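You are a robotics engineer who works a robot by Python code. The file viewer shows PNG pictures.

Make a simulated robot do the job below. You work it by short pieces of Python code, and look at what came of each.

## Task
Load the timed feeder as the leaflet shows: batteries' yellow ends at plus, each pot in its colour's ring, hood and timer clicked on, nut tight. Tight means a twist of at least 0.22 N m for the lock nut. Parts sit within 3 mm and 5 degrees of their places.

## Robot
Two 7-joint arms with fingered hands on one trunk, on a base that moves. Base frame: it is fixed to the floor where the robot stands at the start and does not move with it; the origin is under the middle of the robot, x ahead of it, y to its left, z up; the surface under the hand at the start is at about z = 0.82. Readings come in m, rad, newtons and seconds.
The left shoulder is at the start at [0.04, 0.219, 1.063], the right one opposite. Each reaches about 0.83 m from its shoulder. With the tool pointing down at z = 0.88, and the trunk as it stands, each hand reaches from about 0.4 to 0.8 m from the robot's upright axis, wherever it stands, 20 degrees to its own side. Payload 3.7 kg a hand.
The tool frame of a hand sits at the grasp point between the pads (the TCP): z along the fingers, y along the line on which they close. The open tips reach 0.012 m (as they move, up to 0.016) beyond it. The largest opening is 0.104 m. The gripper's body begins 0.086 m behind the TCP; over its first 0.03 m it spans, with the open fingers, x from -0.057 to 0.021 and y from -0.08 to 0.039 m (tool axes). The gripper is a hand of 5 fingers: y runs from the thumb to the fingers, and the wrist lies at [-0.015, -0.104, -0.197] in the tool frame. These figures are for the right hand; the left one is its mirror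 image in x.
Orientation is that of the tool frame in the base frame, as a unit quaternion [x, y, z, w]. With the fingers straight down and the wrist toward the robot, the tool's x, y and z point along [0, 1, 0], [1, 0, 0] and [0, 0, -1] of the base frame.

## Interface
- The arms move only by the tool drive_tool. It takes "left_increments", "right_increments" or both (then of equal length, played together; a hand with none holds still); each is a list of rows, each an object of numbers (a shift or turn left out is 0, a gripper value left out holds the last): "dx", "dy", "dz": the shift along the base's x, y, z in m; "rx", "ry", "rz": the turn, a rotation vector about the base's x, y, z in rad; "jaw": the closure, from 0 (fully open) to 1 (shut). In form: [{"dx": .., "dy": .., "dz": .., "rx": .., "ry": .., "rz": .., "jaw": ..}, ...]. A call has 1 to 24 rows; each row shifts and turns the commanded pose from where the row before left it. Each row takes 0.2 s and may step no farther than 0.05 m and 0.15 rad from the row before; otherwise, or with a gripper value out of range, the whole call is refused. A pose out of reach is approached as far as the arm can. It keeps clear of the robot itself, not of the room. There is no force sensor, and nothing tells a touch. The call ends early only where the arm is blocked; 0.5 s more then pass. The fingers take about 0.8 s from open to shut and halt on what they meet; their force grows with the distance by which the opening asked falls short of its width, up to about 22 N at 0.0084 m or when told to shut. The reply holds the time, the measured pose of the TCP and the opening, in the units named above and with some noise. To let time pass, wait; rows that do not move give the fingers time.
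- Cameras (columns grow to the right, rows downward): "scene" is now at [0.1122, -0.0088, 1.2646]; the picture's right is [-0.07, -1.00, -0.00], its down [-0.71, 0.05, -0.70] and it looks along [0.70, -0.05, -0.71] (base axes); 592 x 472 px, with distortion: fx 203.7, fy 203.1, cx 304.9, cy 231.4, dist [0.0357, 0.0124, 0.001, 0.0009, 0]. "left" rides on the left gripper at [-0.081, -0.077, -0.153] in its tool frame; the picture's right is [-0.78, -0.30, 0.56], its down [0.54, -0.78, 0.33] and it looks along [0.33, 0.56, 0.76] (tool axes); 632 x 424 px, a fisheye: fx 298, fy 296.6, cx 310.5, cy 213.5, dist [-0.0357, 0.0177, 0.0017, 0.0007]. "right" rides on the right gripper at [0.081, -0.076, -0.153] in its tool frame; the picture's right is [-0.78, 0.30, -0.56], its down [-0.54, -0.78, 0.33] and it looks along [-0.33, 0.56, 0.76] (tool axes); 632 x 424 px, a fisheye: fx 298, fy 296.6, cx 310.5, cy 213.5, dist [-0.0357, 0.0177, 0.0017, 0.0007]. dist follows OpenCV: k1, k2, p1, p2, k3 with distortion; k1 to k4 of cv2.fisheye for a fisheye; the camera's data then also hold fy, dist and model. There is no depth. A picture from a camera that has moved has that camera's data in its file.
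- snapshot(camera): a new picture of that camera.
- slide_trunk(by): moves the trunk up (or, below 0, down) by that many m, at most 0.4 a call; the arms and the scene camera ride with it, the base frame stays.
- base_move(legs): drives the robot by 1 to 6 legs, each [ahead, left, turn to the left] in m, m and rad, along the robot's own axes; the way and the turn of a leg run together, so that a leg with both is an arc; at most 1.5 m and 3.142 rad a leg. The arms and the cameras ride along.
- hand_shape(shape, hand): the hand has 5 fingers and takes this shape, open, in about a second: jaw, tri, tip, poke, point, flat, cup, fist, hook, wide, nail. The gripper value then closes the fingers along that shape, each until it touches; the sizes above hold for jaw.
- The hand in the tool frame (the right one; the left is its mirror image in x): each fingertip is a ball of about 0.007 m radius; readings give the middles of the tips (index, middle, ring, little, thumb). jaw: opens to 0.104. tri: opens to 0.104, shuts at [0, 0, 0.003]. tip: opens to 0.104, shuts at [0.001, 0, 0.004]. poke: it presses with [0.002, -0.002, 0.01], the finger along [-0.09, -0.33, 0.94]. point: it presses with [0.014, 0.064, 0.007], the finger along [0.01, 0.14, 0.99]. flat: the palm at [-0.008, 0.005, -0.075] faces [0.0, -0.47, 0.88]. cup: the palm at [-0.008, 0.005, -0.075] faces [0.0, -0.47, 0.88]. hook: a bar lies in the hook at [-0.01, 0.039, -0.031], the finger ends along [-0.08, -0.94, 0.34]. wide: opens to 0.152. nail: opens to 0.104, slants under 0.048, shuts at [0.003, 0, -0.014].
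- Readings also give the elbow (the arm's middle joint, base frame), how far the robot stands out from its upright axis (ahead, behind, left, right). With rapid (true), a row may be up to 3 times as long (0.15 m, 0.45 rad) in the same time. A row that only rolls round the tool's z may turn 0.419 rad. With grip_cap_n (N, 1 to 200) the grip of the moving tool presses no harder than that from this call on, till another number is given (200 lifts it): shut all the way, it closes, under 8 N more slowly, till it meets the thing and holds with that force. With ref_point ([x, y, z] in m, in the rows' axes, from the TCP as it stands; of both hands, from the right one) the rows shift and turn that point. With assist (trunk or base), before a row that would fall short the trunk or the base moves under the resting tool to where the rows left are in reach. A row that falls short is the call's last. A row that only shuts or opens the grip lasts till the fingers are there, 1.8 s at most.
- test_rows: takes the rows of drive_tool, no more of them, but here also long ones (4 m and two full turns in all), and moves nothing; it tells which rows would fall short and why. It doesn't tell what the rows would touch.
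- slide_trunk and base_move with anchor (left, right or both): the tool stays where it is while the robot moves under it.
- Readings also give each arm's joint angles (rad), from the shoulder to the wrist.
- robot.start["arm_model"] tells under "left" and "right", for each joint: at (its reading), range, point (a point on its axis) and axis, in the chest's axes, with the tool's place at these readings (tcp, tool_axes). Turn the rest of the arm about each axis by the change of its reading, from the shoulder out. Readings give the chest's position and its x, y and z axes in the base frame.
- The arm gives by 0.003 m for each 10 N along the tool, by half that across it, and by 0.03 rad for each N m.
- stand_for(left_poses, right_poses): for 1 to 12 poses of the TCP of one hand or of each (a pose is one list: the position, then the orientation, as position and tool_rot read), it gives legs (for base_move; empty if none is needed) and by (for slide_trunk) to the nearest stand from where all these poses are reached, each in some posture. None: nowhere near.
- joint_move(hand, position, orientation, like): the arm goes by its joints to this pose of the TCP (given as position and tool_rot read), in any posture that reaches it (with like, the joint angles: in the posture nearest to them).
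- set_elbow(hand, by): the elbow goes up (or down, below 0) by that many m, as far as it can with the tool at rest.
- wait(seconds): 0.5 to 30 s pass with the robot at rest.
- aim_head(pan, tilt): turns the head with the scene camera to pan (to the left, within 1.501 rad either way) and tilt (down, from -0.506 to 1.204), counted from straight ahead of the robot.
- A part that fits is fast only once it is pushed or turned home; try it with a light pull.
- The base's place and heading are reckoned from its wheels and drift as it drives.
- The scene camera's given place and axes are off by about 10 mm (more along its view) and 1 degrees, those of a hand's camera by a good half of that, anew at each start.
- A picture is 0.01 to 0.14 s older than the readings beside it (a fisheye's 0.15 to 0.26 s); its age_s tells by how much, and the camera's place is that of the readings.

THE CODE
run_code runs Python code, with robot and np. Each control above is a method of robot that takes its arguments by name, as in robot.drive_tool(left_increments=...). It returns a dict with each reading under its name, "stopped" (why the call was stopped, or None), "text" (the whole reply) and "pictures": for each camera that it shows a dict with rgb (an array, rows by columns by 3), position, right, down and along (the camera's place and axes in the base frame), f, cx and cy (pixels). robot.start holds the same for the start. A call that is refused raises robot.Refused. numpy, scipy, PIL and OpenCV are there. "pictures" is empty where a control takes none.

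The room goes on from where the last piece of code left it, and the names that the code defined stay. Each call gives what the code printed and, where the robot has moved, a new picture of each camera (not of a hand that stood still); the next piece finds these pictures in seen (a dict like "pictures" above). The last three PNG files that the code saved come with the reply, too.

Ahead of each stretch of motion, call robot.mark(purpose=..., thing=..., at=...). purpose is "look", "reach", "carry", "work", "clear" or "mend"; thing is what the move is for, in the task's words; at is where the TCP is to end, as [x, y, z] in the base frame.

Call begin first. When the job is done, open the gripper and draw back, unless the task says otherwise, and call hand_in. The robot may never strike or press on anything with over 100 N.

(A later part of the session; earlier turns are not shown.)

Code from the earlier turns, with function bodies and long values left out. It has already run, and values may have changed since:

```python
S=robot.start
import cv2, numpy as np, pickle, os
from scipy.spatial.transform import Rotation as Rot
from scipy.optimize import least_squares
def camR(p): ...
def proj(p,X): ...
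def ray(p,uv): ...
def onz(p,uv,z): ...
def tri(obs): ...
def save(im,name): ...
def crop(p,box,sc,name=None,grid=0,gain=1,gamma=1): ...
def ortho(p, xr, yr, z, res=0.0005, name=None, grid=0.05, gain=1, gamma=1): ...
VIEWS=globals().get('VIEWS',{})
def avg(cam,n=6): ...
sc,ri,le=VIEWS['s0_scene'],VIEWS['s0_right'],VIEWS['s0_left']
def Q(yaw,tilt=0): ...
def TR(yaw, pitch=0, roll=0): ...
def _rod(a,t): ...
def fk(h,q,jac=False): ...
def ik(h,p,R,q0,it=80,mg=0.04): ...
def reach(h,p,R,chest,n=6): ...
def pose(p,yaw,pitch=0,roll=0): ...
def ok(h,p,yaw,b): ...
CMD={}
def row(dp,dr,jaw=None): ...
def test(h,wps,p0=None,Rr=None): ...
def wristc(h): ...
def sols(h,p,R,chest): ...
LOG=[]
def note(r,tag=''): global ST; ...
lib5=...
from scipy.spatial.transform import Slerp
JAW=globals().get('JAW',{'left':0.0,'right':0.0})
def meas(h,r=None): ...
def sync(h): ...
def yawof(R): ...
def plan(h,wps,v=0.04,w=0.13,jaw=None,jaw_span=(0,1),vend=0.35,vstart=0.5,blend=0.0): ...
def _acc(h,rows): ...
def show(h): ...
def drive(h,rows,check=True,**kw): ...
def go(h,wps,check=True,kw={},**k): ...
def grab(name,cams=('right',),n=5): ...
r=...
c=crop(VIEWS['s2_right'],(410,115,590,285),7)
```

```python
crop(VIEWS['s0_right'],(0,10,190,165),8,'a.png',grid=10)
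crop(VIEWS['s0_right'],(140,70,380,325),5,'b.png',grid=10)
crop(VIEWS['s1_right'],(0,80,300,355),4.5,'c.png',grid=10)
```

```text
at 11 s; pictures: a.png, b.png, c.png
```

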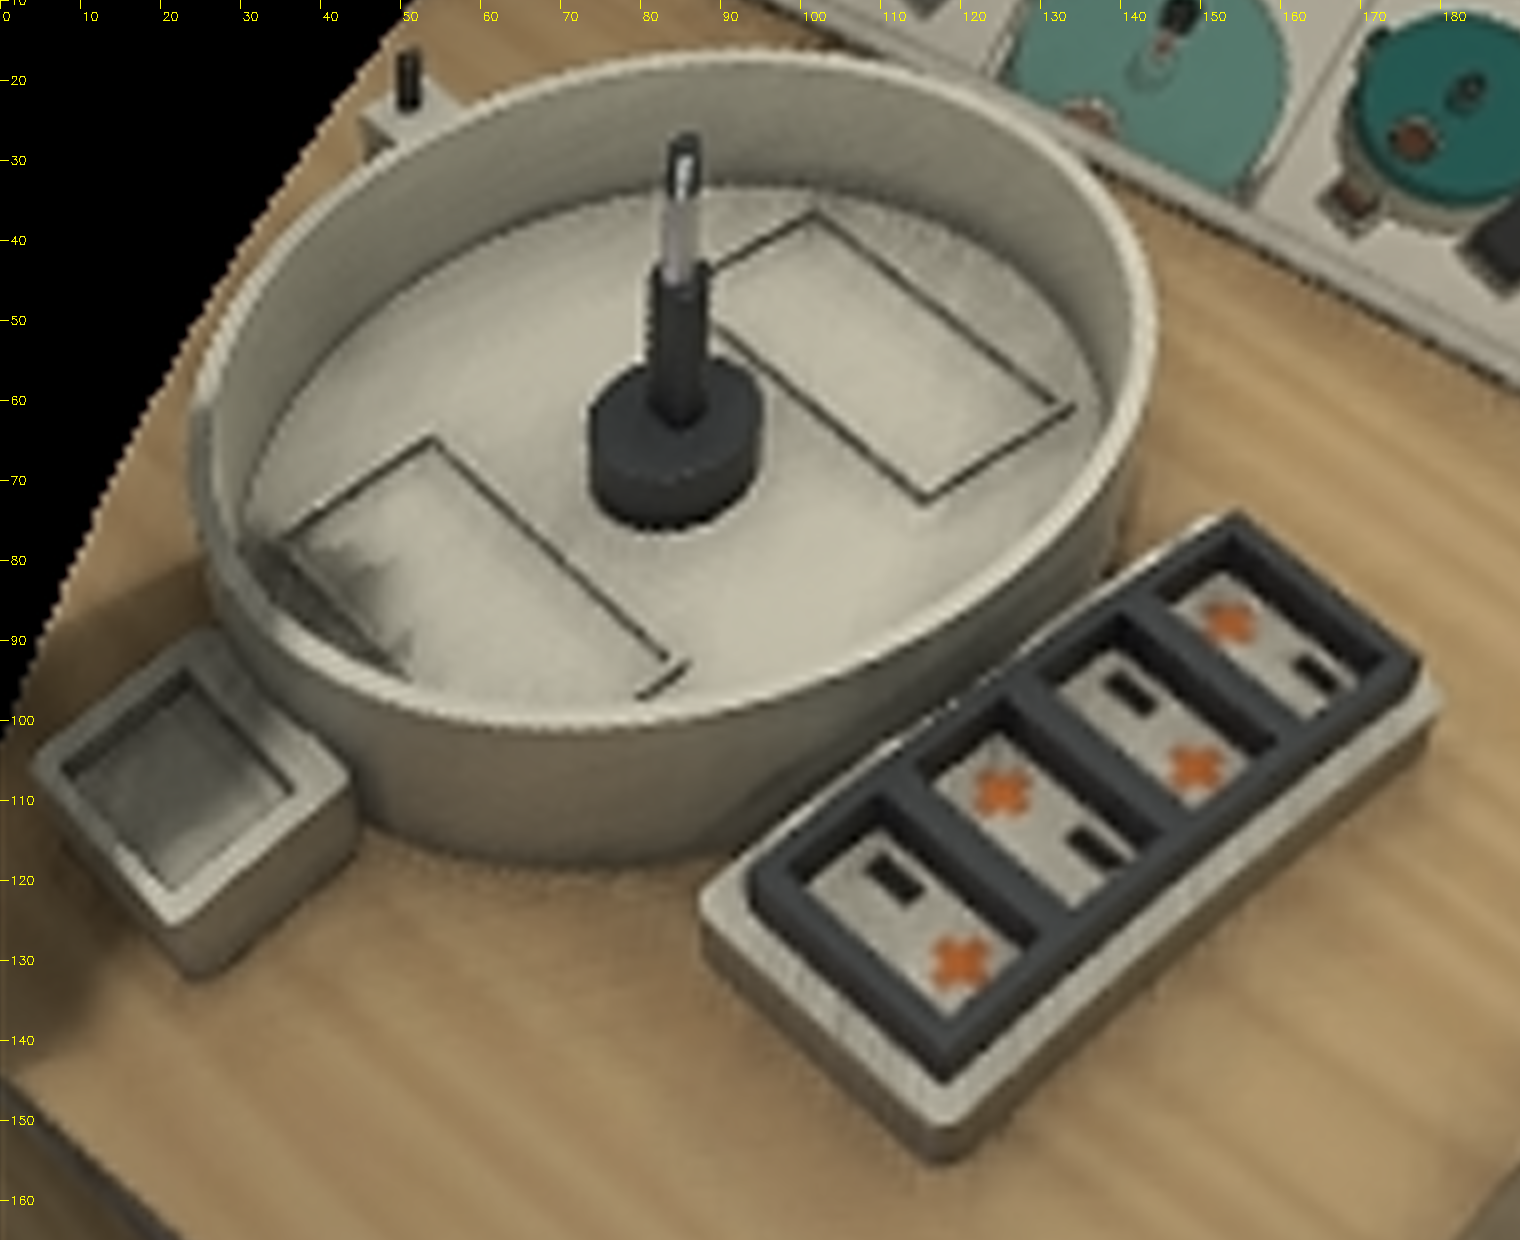

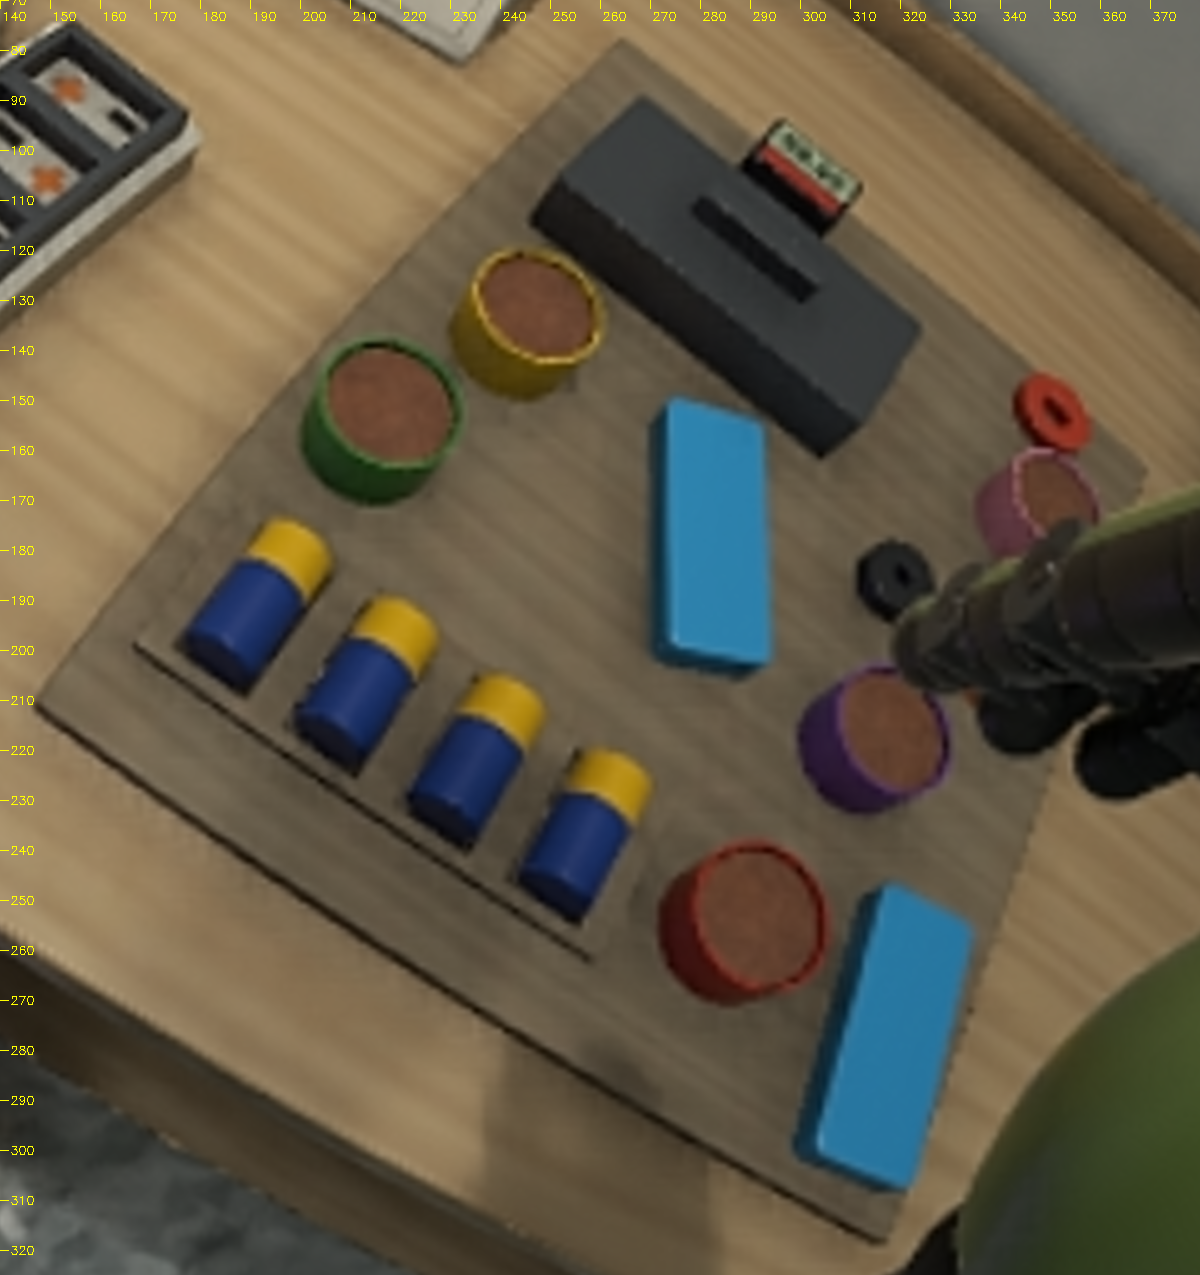

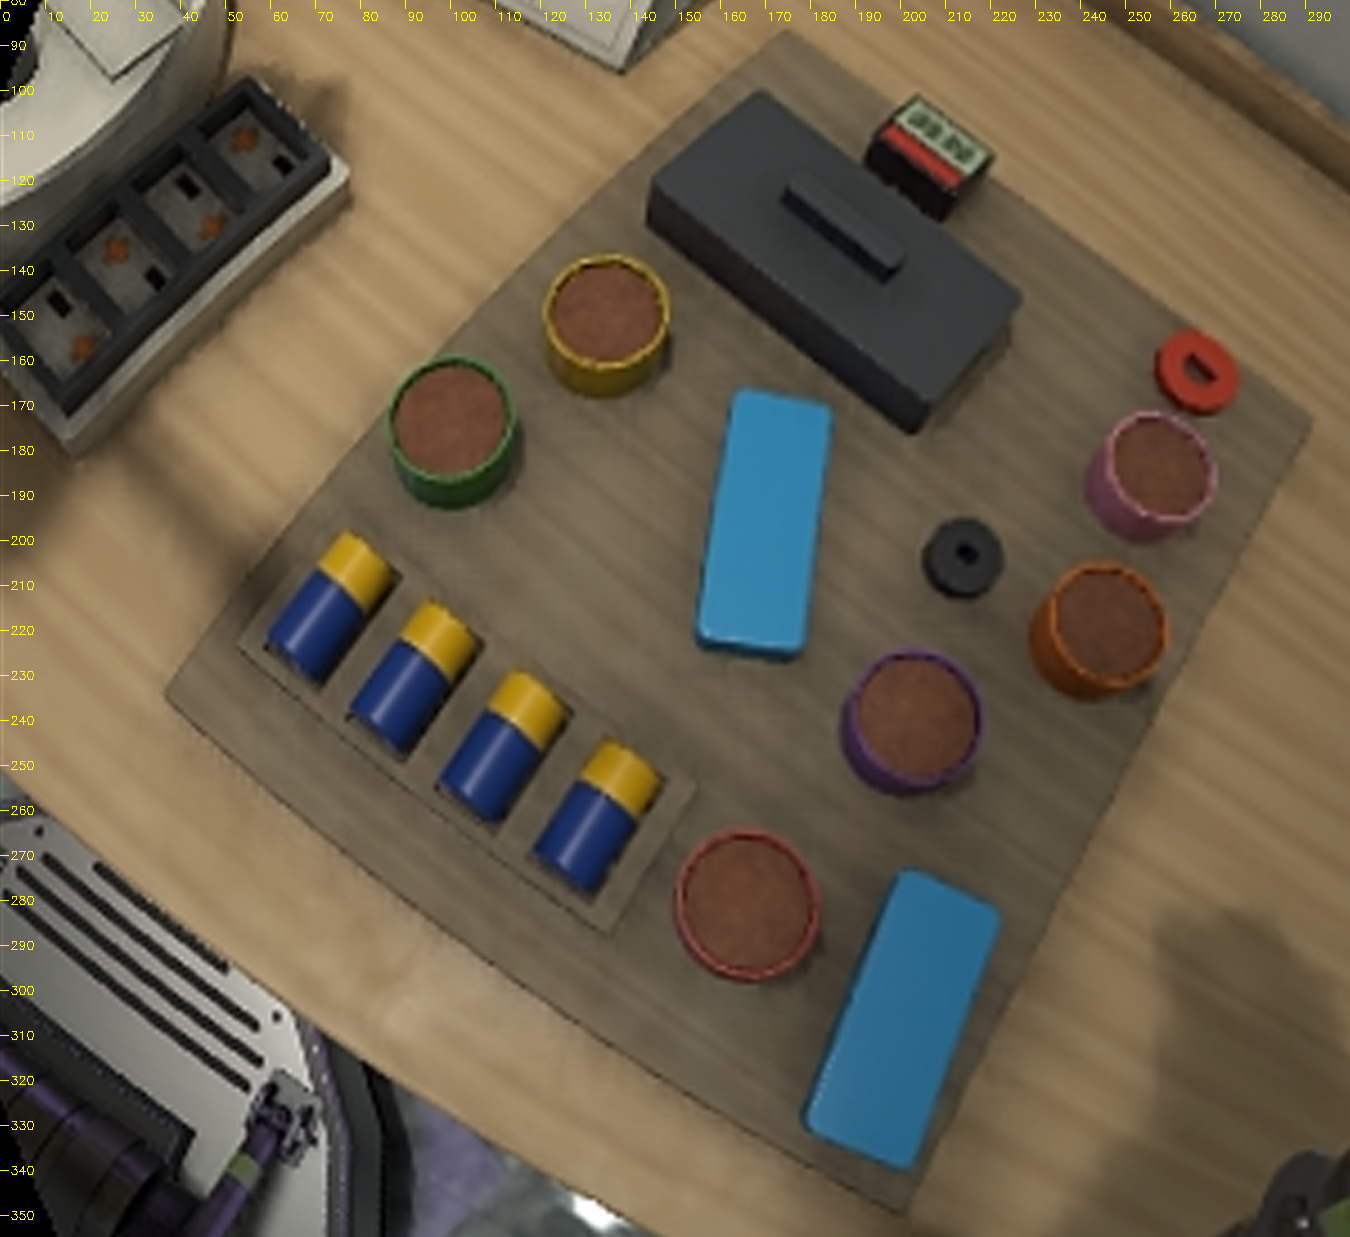

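```python
crop(VIEWS['s2_right'],(130,225,450,424),4.5,'a.png',grid=10)
crop(VIEWS['s2_left'],(290,0,530,210),6,'b.png',grid=10)
crop(VIEWS['s1_left'],(340,40,632,424),3.5,'c.png',grid=10)
```

```text
at 11 s; pictures: a.png, b.png, c.png
```

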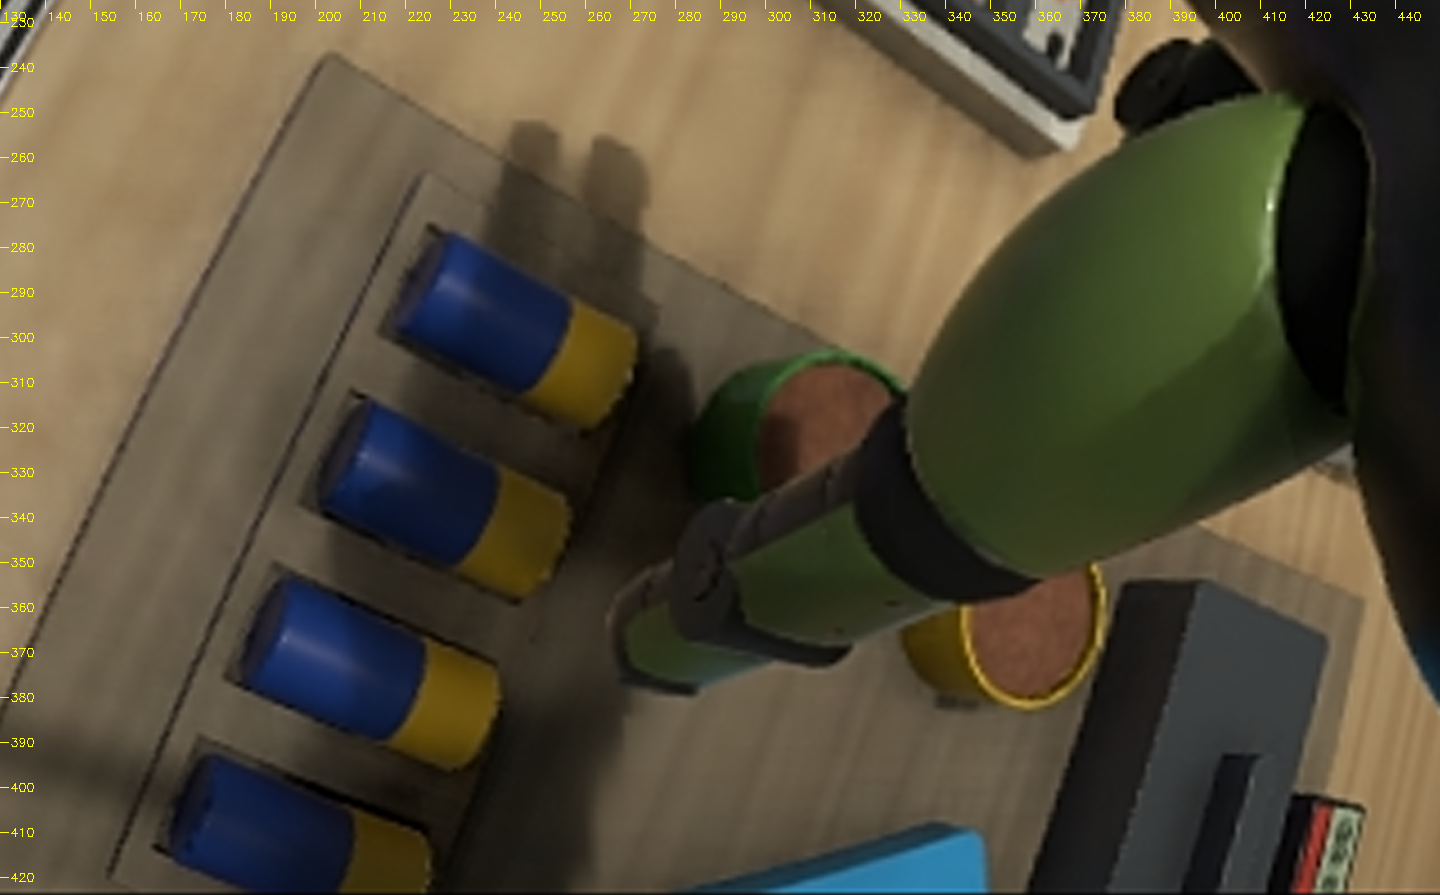

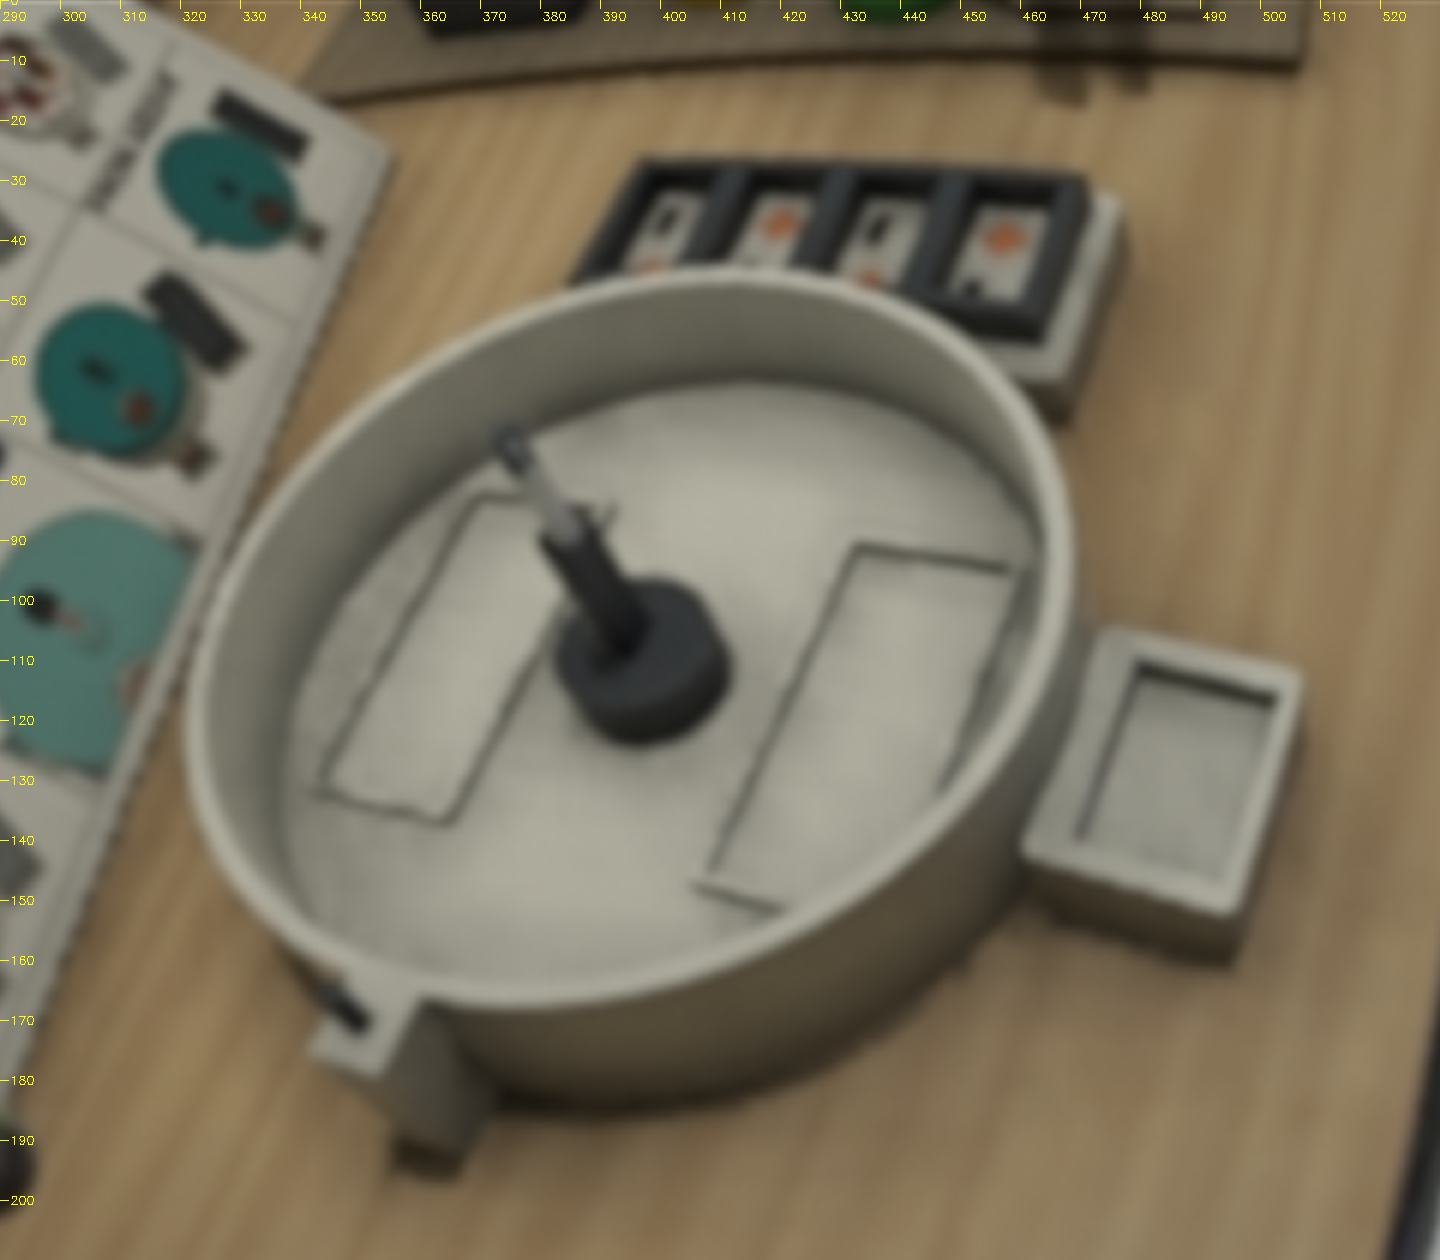

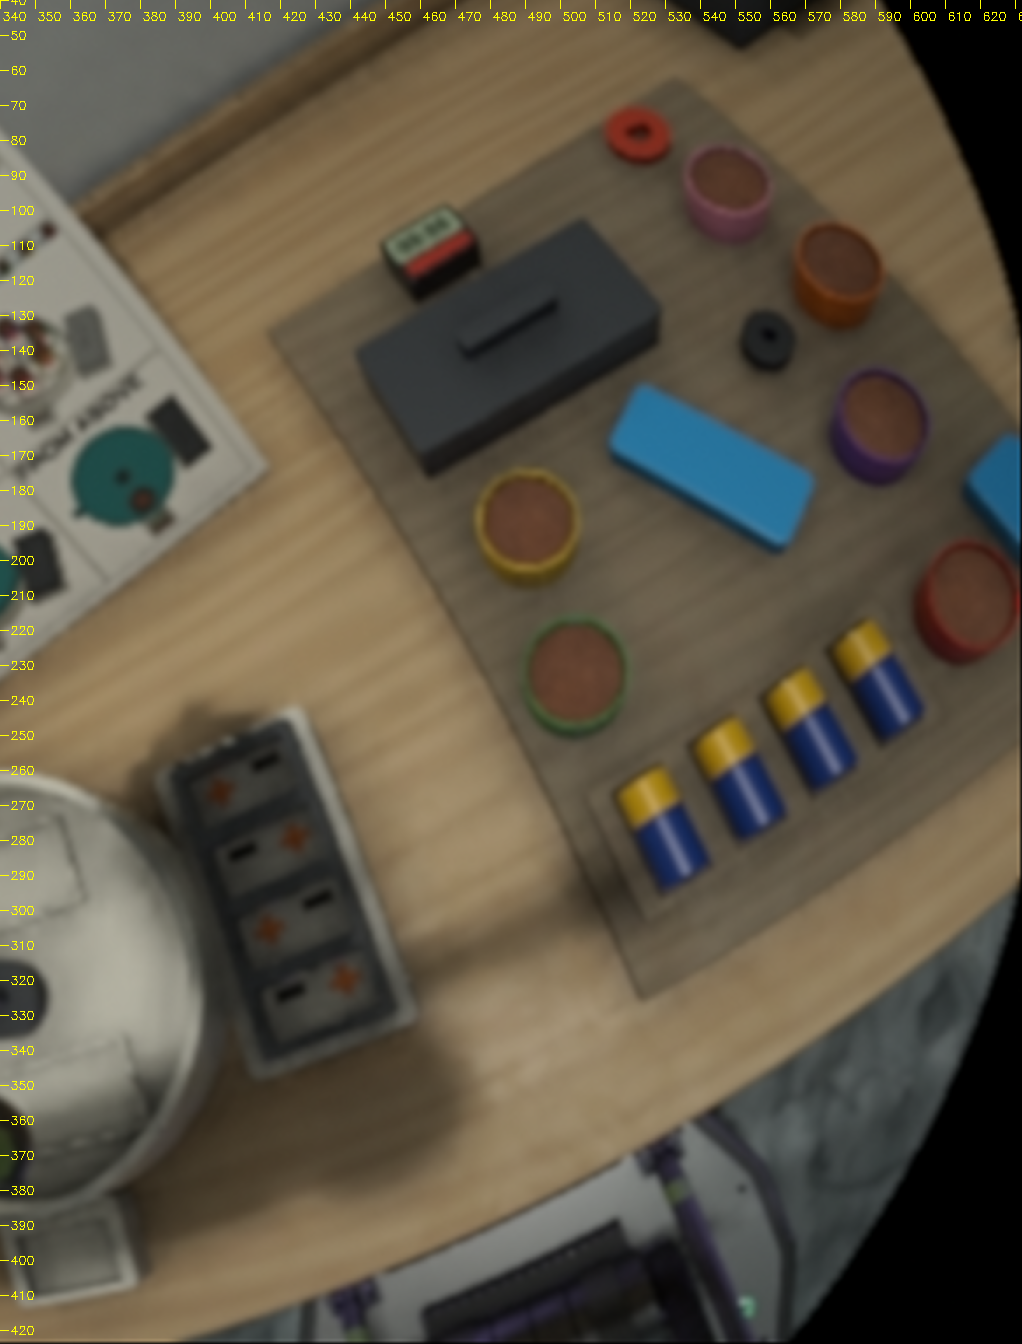

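```python
crop(VIEWS['s2_scene'],(190,225,340,340),9,'a.png',grid=10)
crop(VIEWS['s1_scene'],(335,195,525,325),8,'b.png',grid=10)
crop(VIEWS['s0_left'],(285,0,632,325),4,'c.png',grid=10)
```

```text
at 11 s; pictures: a.png, b.png, c.png
```

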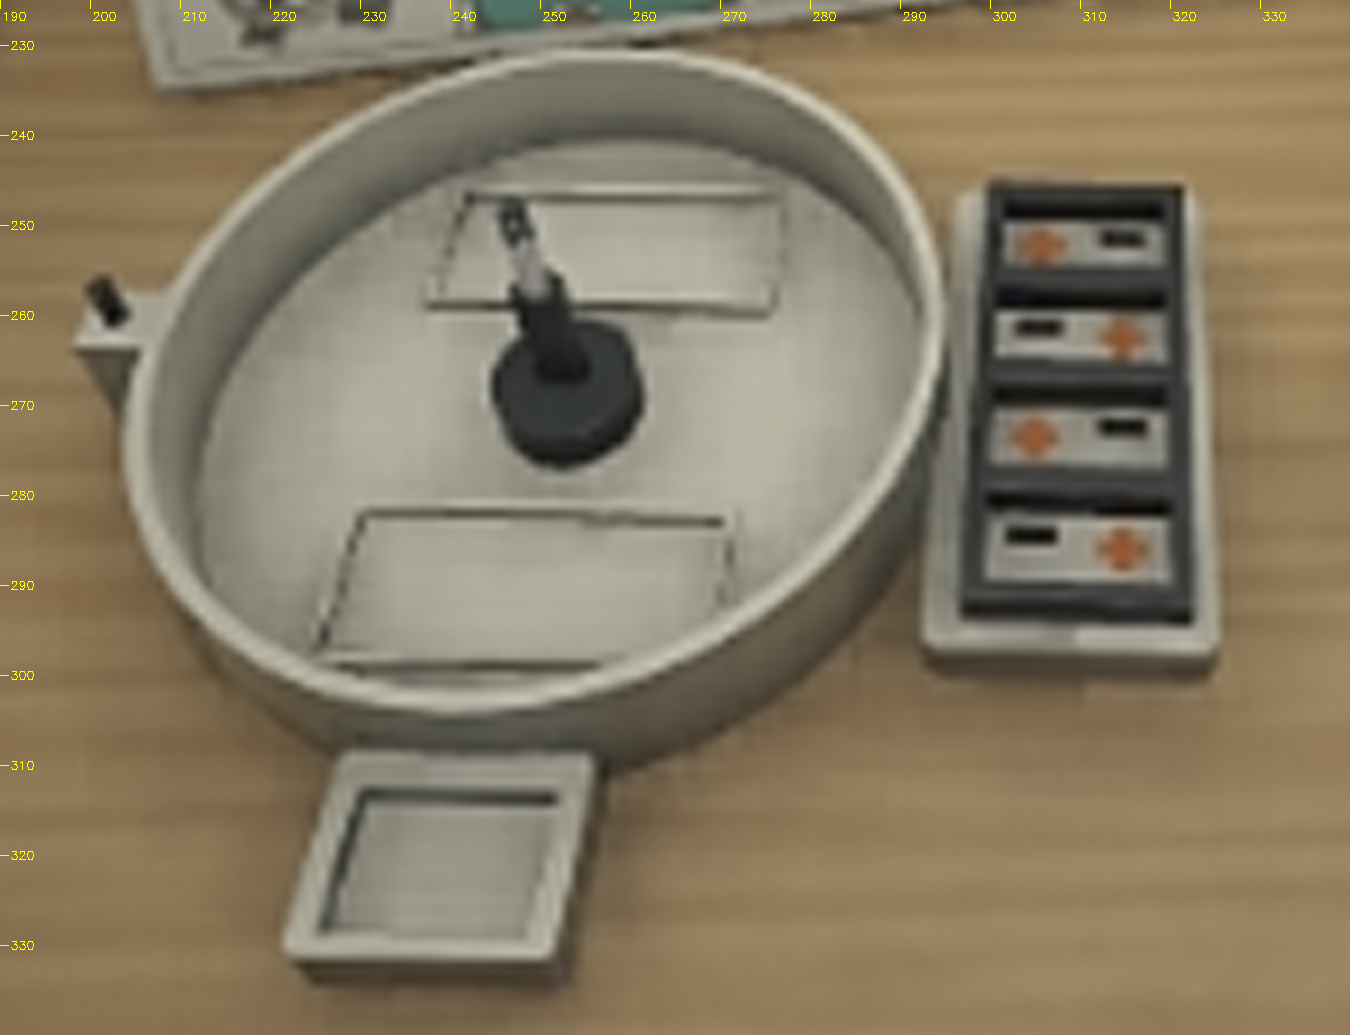

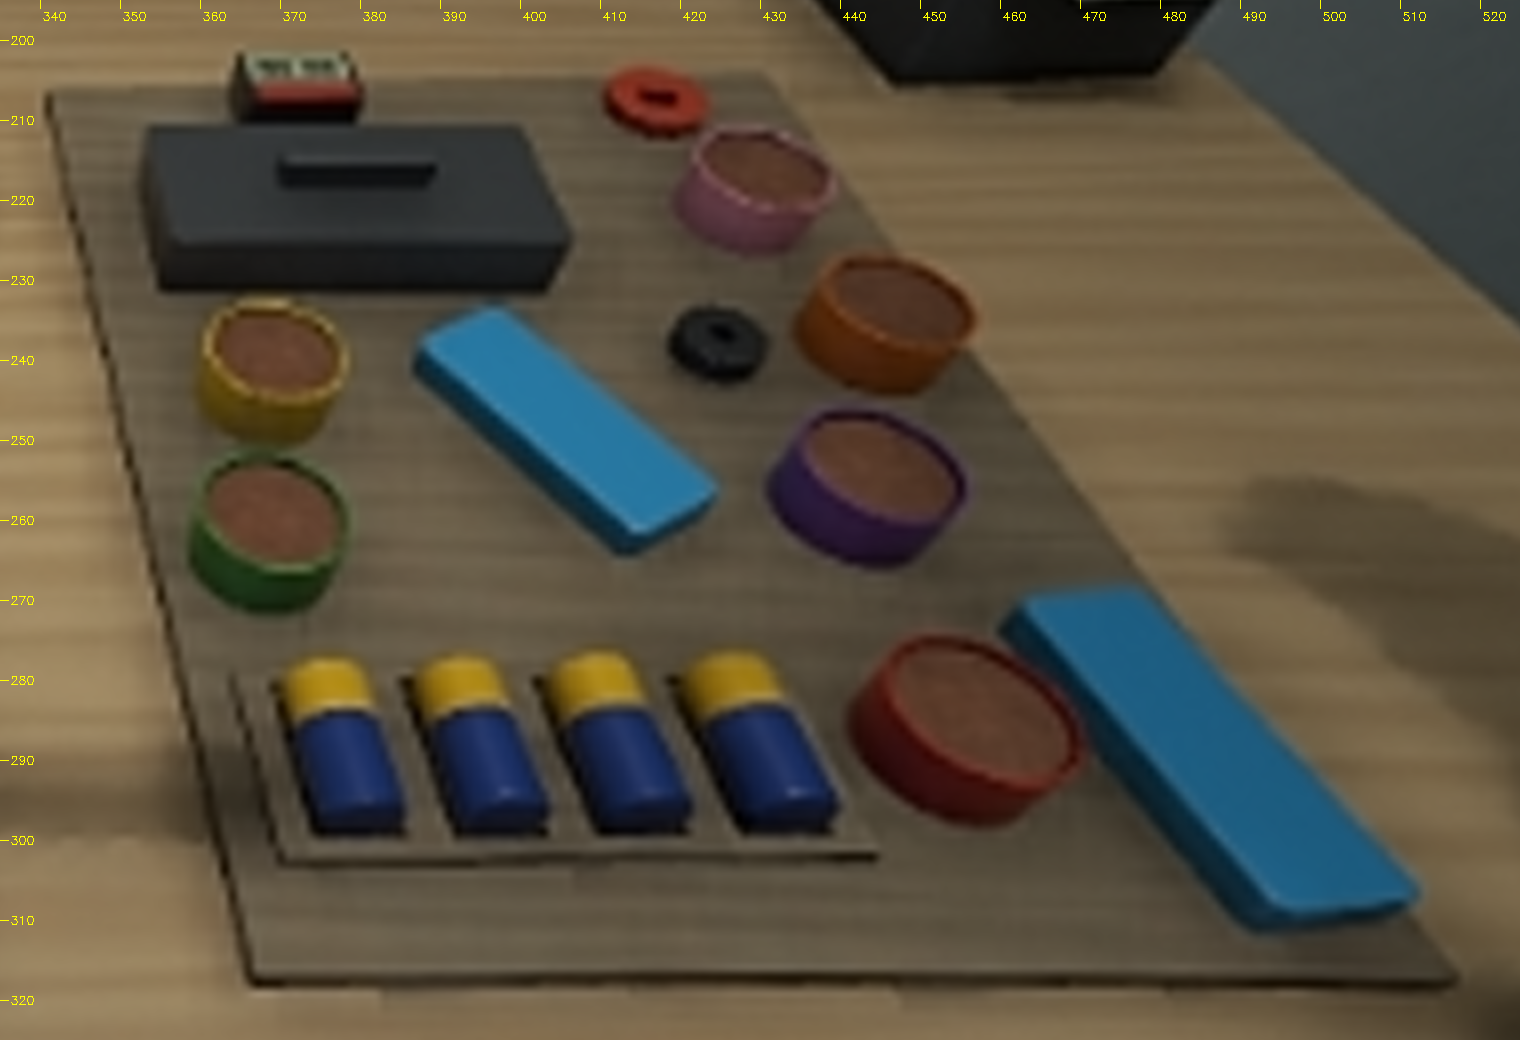

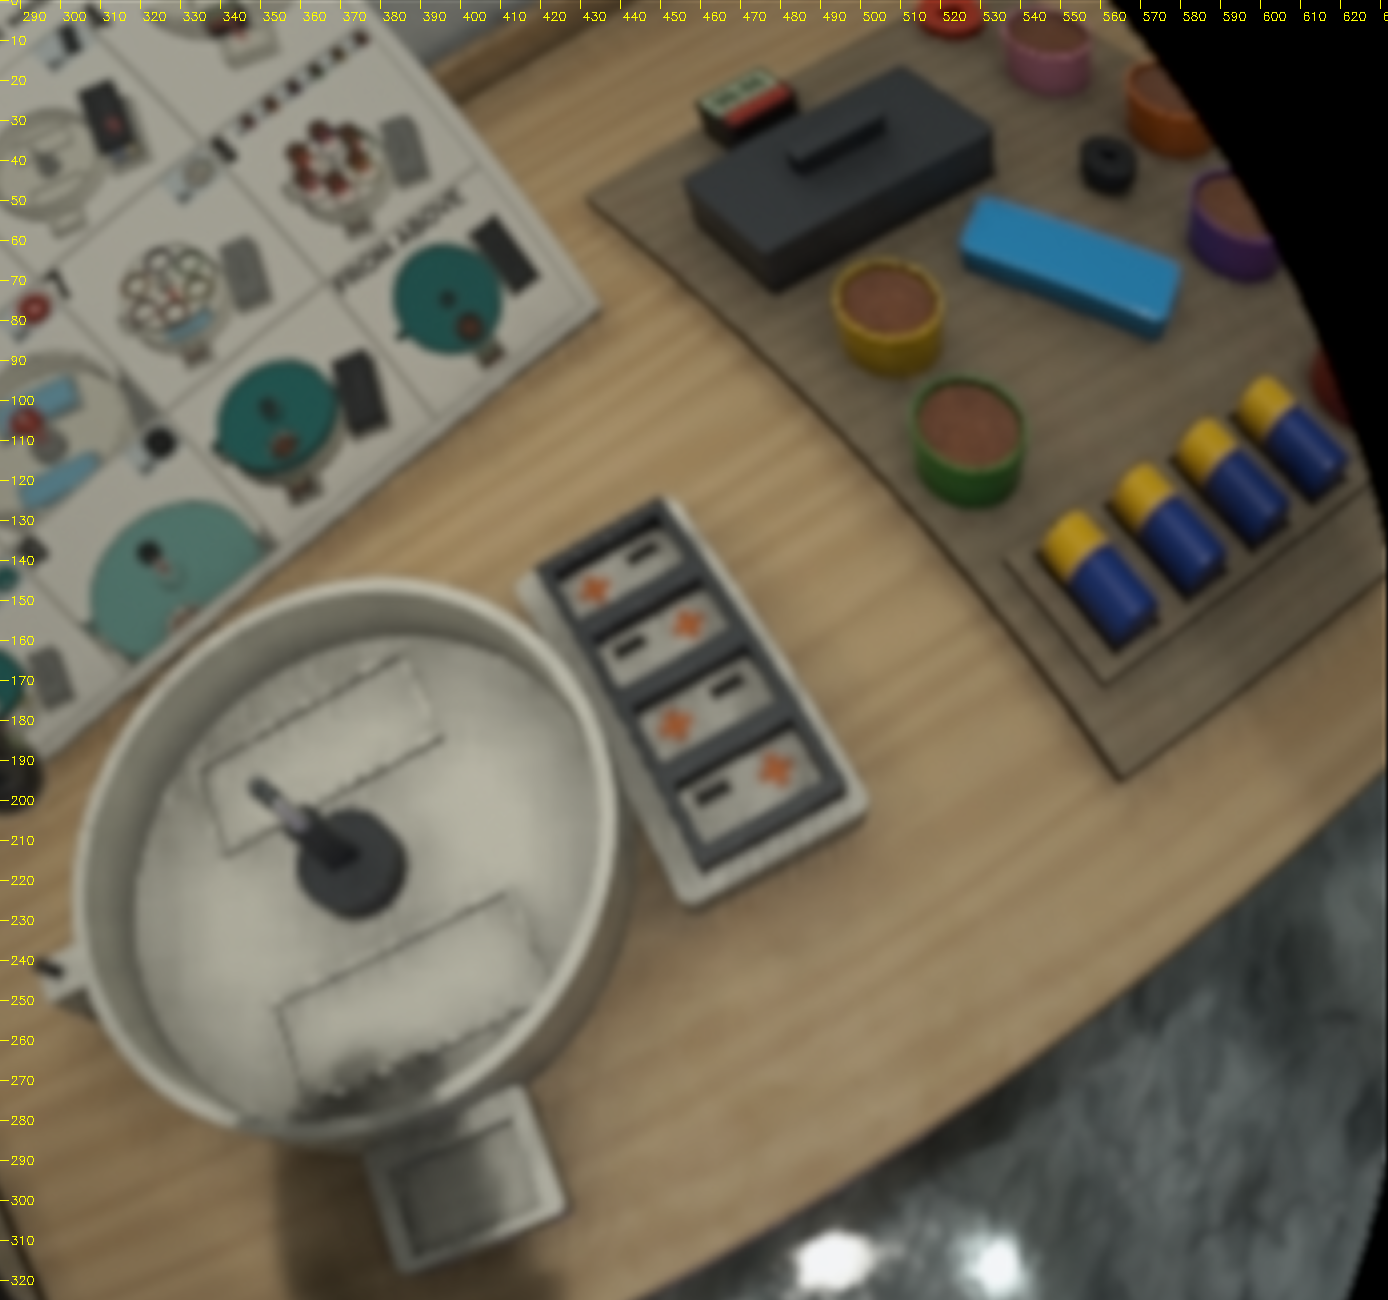

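```python
OBS={}
def add(v,x0,y0,s,**k):
    for n,(a,b) in k.items(): OBS.setdefault(v,{})[n]=(x0+a/s,y0+b/s)
add('s0_right',0,10,8,P1=(961,961),M1=(893,873),P2=(1001,793),P3=(1196,767),M3=(1131,688),P4=(1230,622),sp=(685,140),pin=(408,52),tNR=(174,926),tNL=(32,766))
add('s0_right',140,70,5,mNL=(35,706),mFL=(621,38),mFR=(1149,469),mNR=(886,1238),yel=(538,304),grn=(390,402),red=(760,919),pur=(895,729),nut=(900,573),wash=(1056,410),hFL=(643,95),hFR=(922,326),lLR=(461,60),cNL=(136,644),cNR=(593,957))
add('s1_right',0,80,4.5,P1=(84,348),M1=(59,303),P2=(117,249),P3=(210,228),M3=(187,186),P4=(244,139),mNL=(165,695),mFL=(788,31),mFR=(1313,420),mNR=(903,1213),yel=(607,310),grn=(452,417),red=(748,906),pur=(918,718),ora=(1110,625),pnk=(1161,467),nut=(966,552),wash=(1199,368),hFL=(760,89),hFR=(1023,298),lLR=(622,68),cNL=(238,643),cNR=(606,935))
add('s2_right',260,55,6,M1=(308,723),P4=(639,993),sp=(818,338),pin=(777,216),tNR=(116,155),tNL=(212,64))
add('s2_right',130,225,4.5,mNL=(329,52),mFL=(1364,598),cNL=(426,173),cNR=(110,877),hFL=(1328,638))
add('s2_left',290,0,6,P1=(1005,238),P3=(781,225),M2=(879,229),M4=(671,218),sp=(505,434),pin=(327,988),tNR=(1302,672),tNL=(1230,914),mNL=(1300,60),lLR=(392,155))
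add('s1_left',340,40,3.5,P1=(345,979),M1=(290,993),P2=(269,929),M2=(317,900),P3=(294,838),M3=(243,853),P4=(220,791),M4=(265,762),mNL=(642,998),mFL=(268,333),mFR=(678,78),yel=(527,519),grn=(576,675),red=(969,595),pur=(883,415),ora=(839,261),pnk=(728,180),nut=(769,334),wash=(638,131),hFL=(357,353),hFR=(583,218),lLR=(268,466),tNR=(140,1285))
add('s2_scene',190,225,9,P1=(1122,549),M1=(1031,535),P2=(1035,436),M2=(1122,427),P3=(1122,338),M3=(1038,327),P4=(1040,245),M4=(1121,239),sp=(511,205),pin=(98,283),tNR=(555,960),tNL=(283,957))
add('s2_scene',180,120,9,lLR=(1375,905),lred=(736,497),lnut=(771,747))
add('s1_scene',335,195,8,mNL=(251,978),mFL=(48,92),mFR=(768,75),mNR=(1458,974),yel=(275,350),grn=(277,511),red=(982,713),pur=(883,466),ora=(898,298),pnk=(764,168),nut=(720,333),wash=(658,97),hFL=(147,126),hFR=(521,126),cNL=(281,855),cNR=(879,851))
add('s0_left',285,0,4,P1=(776,769),M1=(712,793),P2=(675,724),M2=(727,685),P3=(688,624),M3=(629,647),P4=(593,589),M4=(643,552),sp=(256,784),pin=(42,964),tNR=(567,1207),tNL=(404,1273),mNL=(1122,776),mFL=(588,200),yel=(888,297),grn=(968,420),nut=(1109,154),hFL=(684,181),hFR=(902,66),lLR=(602,308),cNL=(1107,683),lred=(34,307),lnut=(160,441))
OBS['s2_right']['lred']=(410+(1259-603)/7,115+589/7)
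lib6=r'''
CAL=globals().get('CAL',{c:np.zeros(6) for c in('scene','right','left')})
VADJ=globals().get('VADJ',{})
BASE0=globals().get('BASE0',np.zeros(3))
def corr(p,cal,vadj=None,base=None):
    q=dict(p); Rm=Rot.from_matrix(camR(p)).as_matrix()
    pos=p['position']+Rm.T@cal[:3]; Rm=Rot.from_rotvec(cal[3:]).as_matrix().T@Rm
    if vadj is not None:
        pos=pos+vadj[:3]; Rm=Rm@Rot.from_rotvec(vadj[3:]).as_matrix().T
    if base is not None:
        B=Rot.from_rotvec([0,0,base[2]]).as_matrix(); pos=B@pos+[base[0],base[1],0]; Rm=Rm@B.T
    q['position']=pos; q['right'],q['down'],q['along']=Rm
    return q
def V(n,adj=True):
    p=VIEWS[n]; return corr(p,CAL[p['cam']],VADJ.get(n) if adj else None,BASE0 if n.startswith('s0') else None)
'''
exec(lib6)
def ba_points():
    names=sorted({n for v in OBS for n in OBS[v]}); views=list(OBS)
    X0=np.array([tri([(V(v),OBS[v][n]) for v in views if n in OBS[v]])[0] for n in names])
    cams=['scene','right','left']
    def unpack(x):
        cal={c:x[6*i:6*i+6] for i,c in enumerate(cams)}; b=x[18:21]; va={v:x[21+6*i:27+6*i] for i,v in enumerate(views)}
        return cal,b,va,x[21+6*len(views):].reshape(-1,3)
    def f(x,det=False):
        cal,b,va,X=unpack(x); r=[]; D={}
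        for v in views:
            p=corr(VIEWS[v],cal[VIEWS[v]['cam']],va[v],b if v.startswith('s0') else None)
            ns=list(OBS[v]); e=proj(p,X[[names.index(n) for n in ns]])-np.array([OBS[v][n] for n in ns]); r.append(e.ravel()/0.4); D[v]=dict(zip(ns,np.round(e,1).tolist()))
            r.append(va[v]/[3e-4,3e-4,3e-4,1e-3,1e-3,1e-3])
        r.append(cal['scene']/[.008,.008,.012,.012,.012,.012])
        for c in('right','left'): r.append(cal[c]/[.005,.005,.006,.007,.007,.007])
        r.append(b/[.006,.006,.01])
        return D if det else np.concatenate(r)
    x0=np.r_[np.zeros(21+6*len(views)),X0.ravel()]
    s=least_squares(f,x0,loss='soft_l1',f_scale=1.5,x_scale=0.001)
    cal,b,va,X=unpack(s.x); sd=np.sqrt(np.diag(np.linalg.inv(s.jac.T@s.jac)))
    for i,c in enumerate(cams): print(c,np.round(cal[c]*1000,1),'+-',np.round(sd[6*i:6*i+6]*1000,1))
    print('base',np.round(b*1000,1),np.round(sd[18:21]*1000,1))
    D=f(s.x,True)
    for v in views: print(v,'rms %.2f'%np.sqrt(np.mean(np.array(list(D[v].values()))**2)),np.round(va[v]*1000,1),{n:e for n,e in D[v].items() if np.hypot(*e)>0.9})
    for n,x,e in zip(names,X,sd[21+6*len(views):].reshape(-1,3)): print(n,np.round(x,4),np.round(e*1000,1))
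    return cal,b,va,dict(zip(names,X))
cal,b,va,PT=ba_points()
CAL.update(cal); BASE0=b; VADJ.update(va)
```

```text
scene [-2.9 -6.  17.4  1.1 -8.2  1.8] +- [1.9 3.4 3.2 3.3 3.  2.2]
right [ 4.  -3.4 -0.3  5.5  0.2  0.4] +- [2.4 1.6 3.2 1.9 1.6 1.5]
left [ 2.  -2.3  6.2 -4.2 -1.6 -2.7] +- [2.5 1.7 3.3 1.8 2.7 1.6]
base [ 0.5 -3.5  0.2] [0.6 0.9 1.3]
s0_right rms 0.29 [ 0.1 -0.   0.1 -0.5 -0.4 -0.4] {'mNL': [0.0, -1.0]}
s1_right rms 0.20 [-0.1  0.   0.1  0.6  0.3  0.1] {}
s2_right rms 0.29 [ 0.   0.  -0.2 -0.  -0.   0.3] {}
s2_left rms 0.25 [ 0.  -0.   0.  -0.1  0.1  0.6] {}
s1_left rms 0.29 [ 0.  -0.   0.   0.1  0.2 -0.8] {'grn': [-0.0, -1.3]}
s2_scene rms 0.17 [ 0.   0.1  0.   0.5 -0.2  0.2] {}
s1_scene rms 0.21 [-0.  -0.1 -0.  -0.4  0.2 -0.1] {}
s0_left rms 0.27 [-0.1  0.  -0.1 -0.  -0.2  0.2] {}
M1 [ 0.5246 -0.1675  0.8463] [0.7 0.8 4.3]
M2 [ 0.5574 -0.197   0.8478] [0.8 0.8 4.3]
M3 [ 0.5958 -0.1746  0.8475] [0.9 0.8 4.3]
M4 [ 0.6284 -0.204   0.849 ] [0.9 0.8 4.3]
P1 [ 0.5178 -0.1934  0.8473] [0.7 0.7 4.2]
P2 [ 0.5566 -0.1708  0.8463] [0.8 0.8 4.3]
P3 [ 0.5892 -0.2     0.8475] [0.8 0.8 4.3]
P4 [ 0.6286 -0.1774  0.8463] [0.9 0.8 4.3]
cNL [ 0.4709 -0.3267  0.8411] [0.7 0.7 4.3]
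cNR [ 0.4628 -0.5003  0.8436] [0.8 0.7 4.5]
grn [ 0.5811 -0.3508  0.8651] [1.  0.7 4.4]
hFL [ 0.7807 -0.3545  0.8683] [1.4 0.8 4.3]
hFR [ 0.7688 -0.5072  0.8684] [1.5 1.  4.5]
lLR [ 0.7754 -0.2813  0.8316] [1.2 0.9 4.4]
lnut [ 0.7963 -0.0579  0.9054] [22.1  3.4 18.2]
lred [ 0.8396 -0.0537  0.9818] [1.9 1.2 4.3]
mFL [ 0.8476 -0.3275  0.8348] [1.8 0.9 4.5]
mFR [ 0.8299 -0.6546  0.8392] [2.3 1.6 4.9]
mNL [ 0.4397 -0.3103  0.8339] [0.6 0.7 4.2]
mNR [ 0.4264 -0.6373  0.8374] [0.9 1.1 4.6]
nut [ 0.6596 -0.5455  0.855 ] [1.2 0.9 4.5]
ora [ 0.663  -0.6083  0.8645] [1.4 1.2 4.7]
pin [0.5968 0.095  0.8921] [0.9 0.9 4.2]
pnk [ 0.7382 -0.596   0.8655] [1.7 1.3 4.7]
pur [ 0.5875 -0.5604  0.8649] [1.1 0.9 4.5]
red [ 0.4961 -0.5393  0.862 ] [0.9 0.8 4.5]
sp [ 0.5848 -0.03    0.9301] [0.8 0.8 4.2]
tNL [0.4249 0.0172 0.8488] [0.8 0.8 4.2]
tNR [ 0.4186 -0.0474  0.8501] [0.7 0.8 4.2]
wash [ 0.8086 -0.5919  0.8476] [2.  1.3 4.7]
yel [ 0.6536 -0.3723  0.8654] [1.  0.7 4.4]
at 11 s; pictures: none, as the robot has not moved
```

```python
lib7=r'''
def tips(st,h):
    p,R=meas(h,st); return p+R.apply(np.array(st[h+'_fingertips']))
def sph(p,c,r,n=40):
    d=c-p['position']; L=np.linalg.norm(d); d/=L; a=np.cross(d,[0.3,0.2,1]); a/=np.linalg.norm(a); b=np.cross(d,a)
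    t=np.linspace(0,2*np.pi,n); k=r*np.sqrt(1-(r/L)**2)
    return c-d*r*r/L+k*(np.outer(np.cos(t),a)+np.outer(np.sin(t),b))
def overlay(p,box,sc,curves,name=None,gain=1,gamma=1,grid=10,col=(0,255,255),dots=False):
    c=crop(p,box,sc,None,grid,gain,gamma)
    for cv in curves:
        cl=col
        if isinstance(cv,tuple): cv,cl=cv
        uv=(proj(p,np.atleast_2d(cv))-box[:2])*sc
        if not np.isfinite(uv).all(): continue
        if len(uv)==1: cv2.drawMarker(c,tuple(int(round(a)) for a in uv[0]),cl,cv2.MARKER_CROSS,12,1)
        elif dots:
            for a in uv: cv2.circle(c,(int(round(a[0])),int(round(a[1]))),1,cl,-1)
        else: cv2.polylines(c,[np.round(uv*16).astype(np.int32)],False,cl,1,cv2.LINE_AA,4)
    if name: save(c,name)
    return c
def hstack(ims,name):
    H=max(i.shape[0] for i in ims); save(np.hstack([np.pad(i,((0,H-i.shape[0]),(0,4),(0,0))) for i in ims]),name)
'''
exec(lib7)
p=V('s2_right'); T=tips(p['st'],'right')
hstack([overlay(p,(305,165,375,235),10,[sph(p,t,0.007) for t in T],gamma=0.6),overlay(p,(255,325,325,395),10,[sph(p,t,0.007) for t in T],gamma=0.6)],'a.png')
p=V('s1_right'); T=tips(p['st'],'right')
hstack([overlay(p,(305,165,385,245),9,[sph(p,t,0.007) for t in T],gamma=0.6),overlay(p,(255,325,325,395),10,[sph(p,t,0.007) for t in T],gamma=0.6)],'b.png')
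p=V('s2_scene'); T=np.r_[tips(p['st'],'right'),tips(p['st'],'left')]
hstack([overlay(p,(345,185,465,285),7,[sph(p,t,0.007) for t in T],gamma=0.6),overlay(p,(30,190,130,270),7,[sph(p,t,0.007) for t in T],gamma=0.6)],'c.png')
for v in ('s0_right','s1_right','s2_right'):
    p=VIEWS[v]; q,R=meas('right',p['st']); print(R.inv().apply(p['position']-q), np.round(camR(p)@R.as_matrix(),4).tolist())
```

```text
[ 0.08204885 -0.07616881 -0.15296881] [[-0.7764, 0.2948, -0.557], [-0.5331, -0.7786, 0.331], [-0.3361, 0.554, 0.7617]]
[ 0.08106041 -0.07618687 -0.15175009] [[-0.7761, 0.2943, -0.5576], [-0.5327, -0.7792, 0.3302], [-0.3373, 0.5533, 0.7616]]
[ 0.08129229 -0.07826057 -0.15256027] [[-0.7767, 0.2957, -0.5561], [-0.5344, -0.7767, 0.3333], [-0.3333, 0.5561, 0.7613]]
at 11 s; pictures: a.png, b.png, c.png
```

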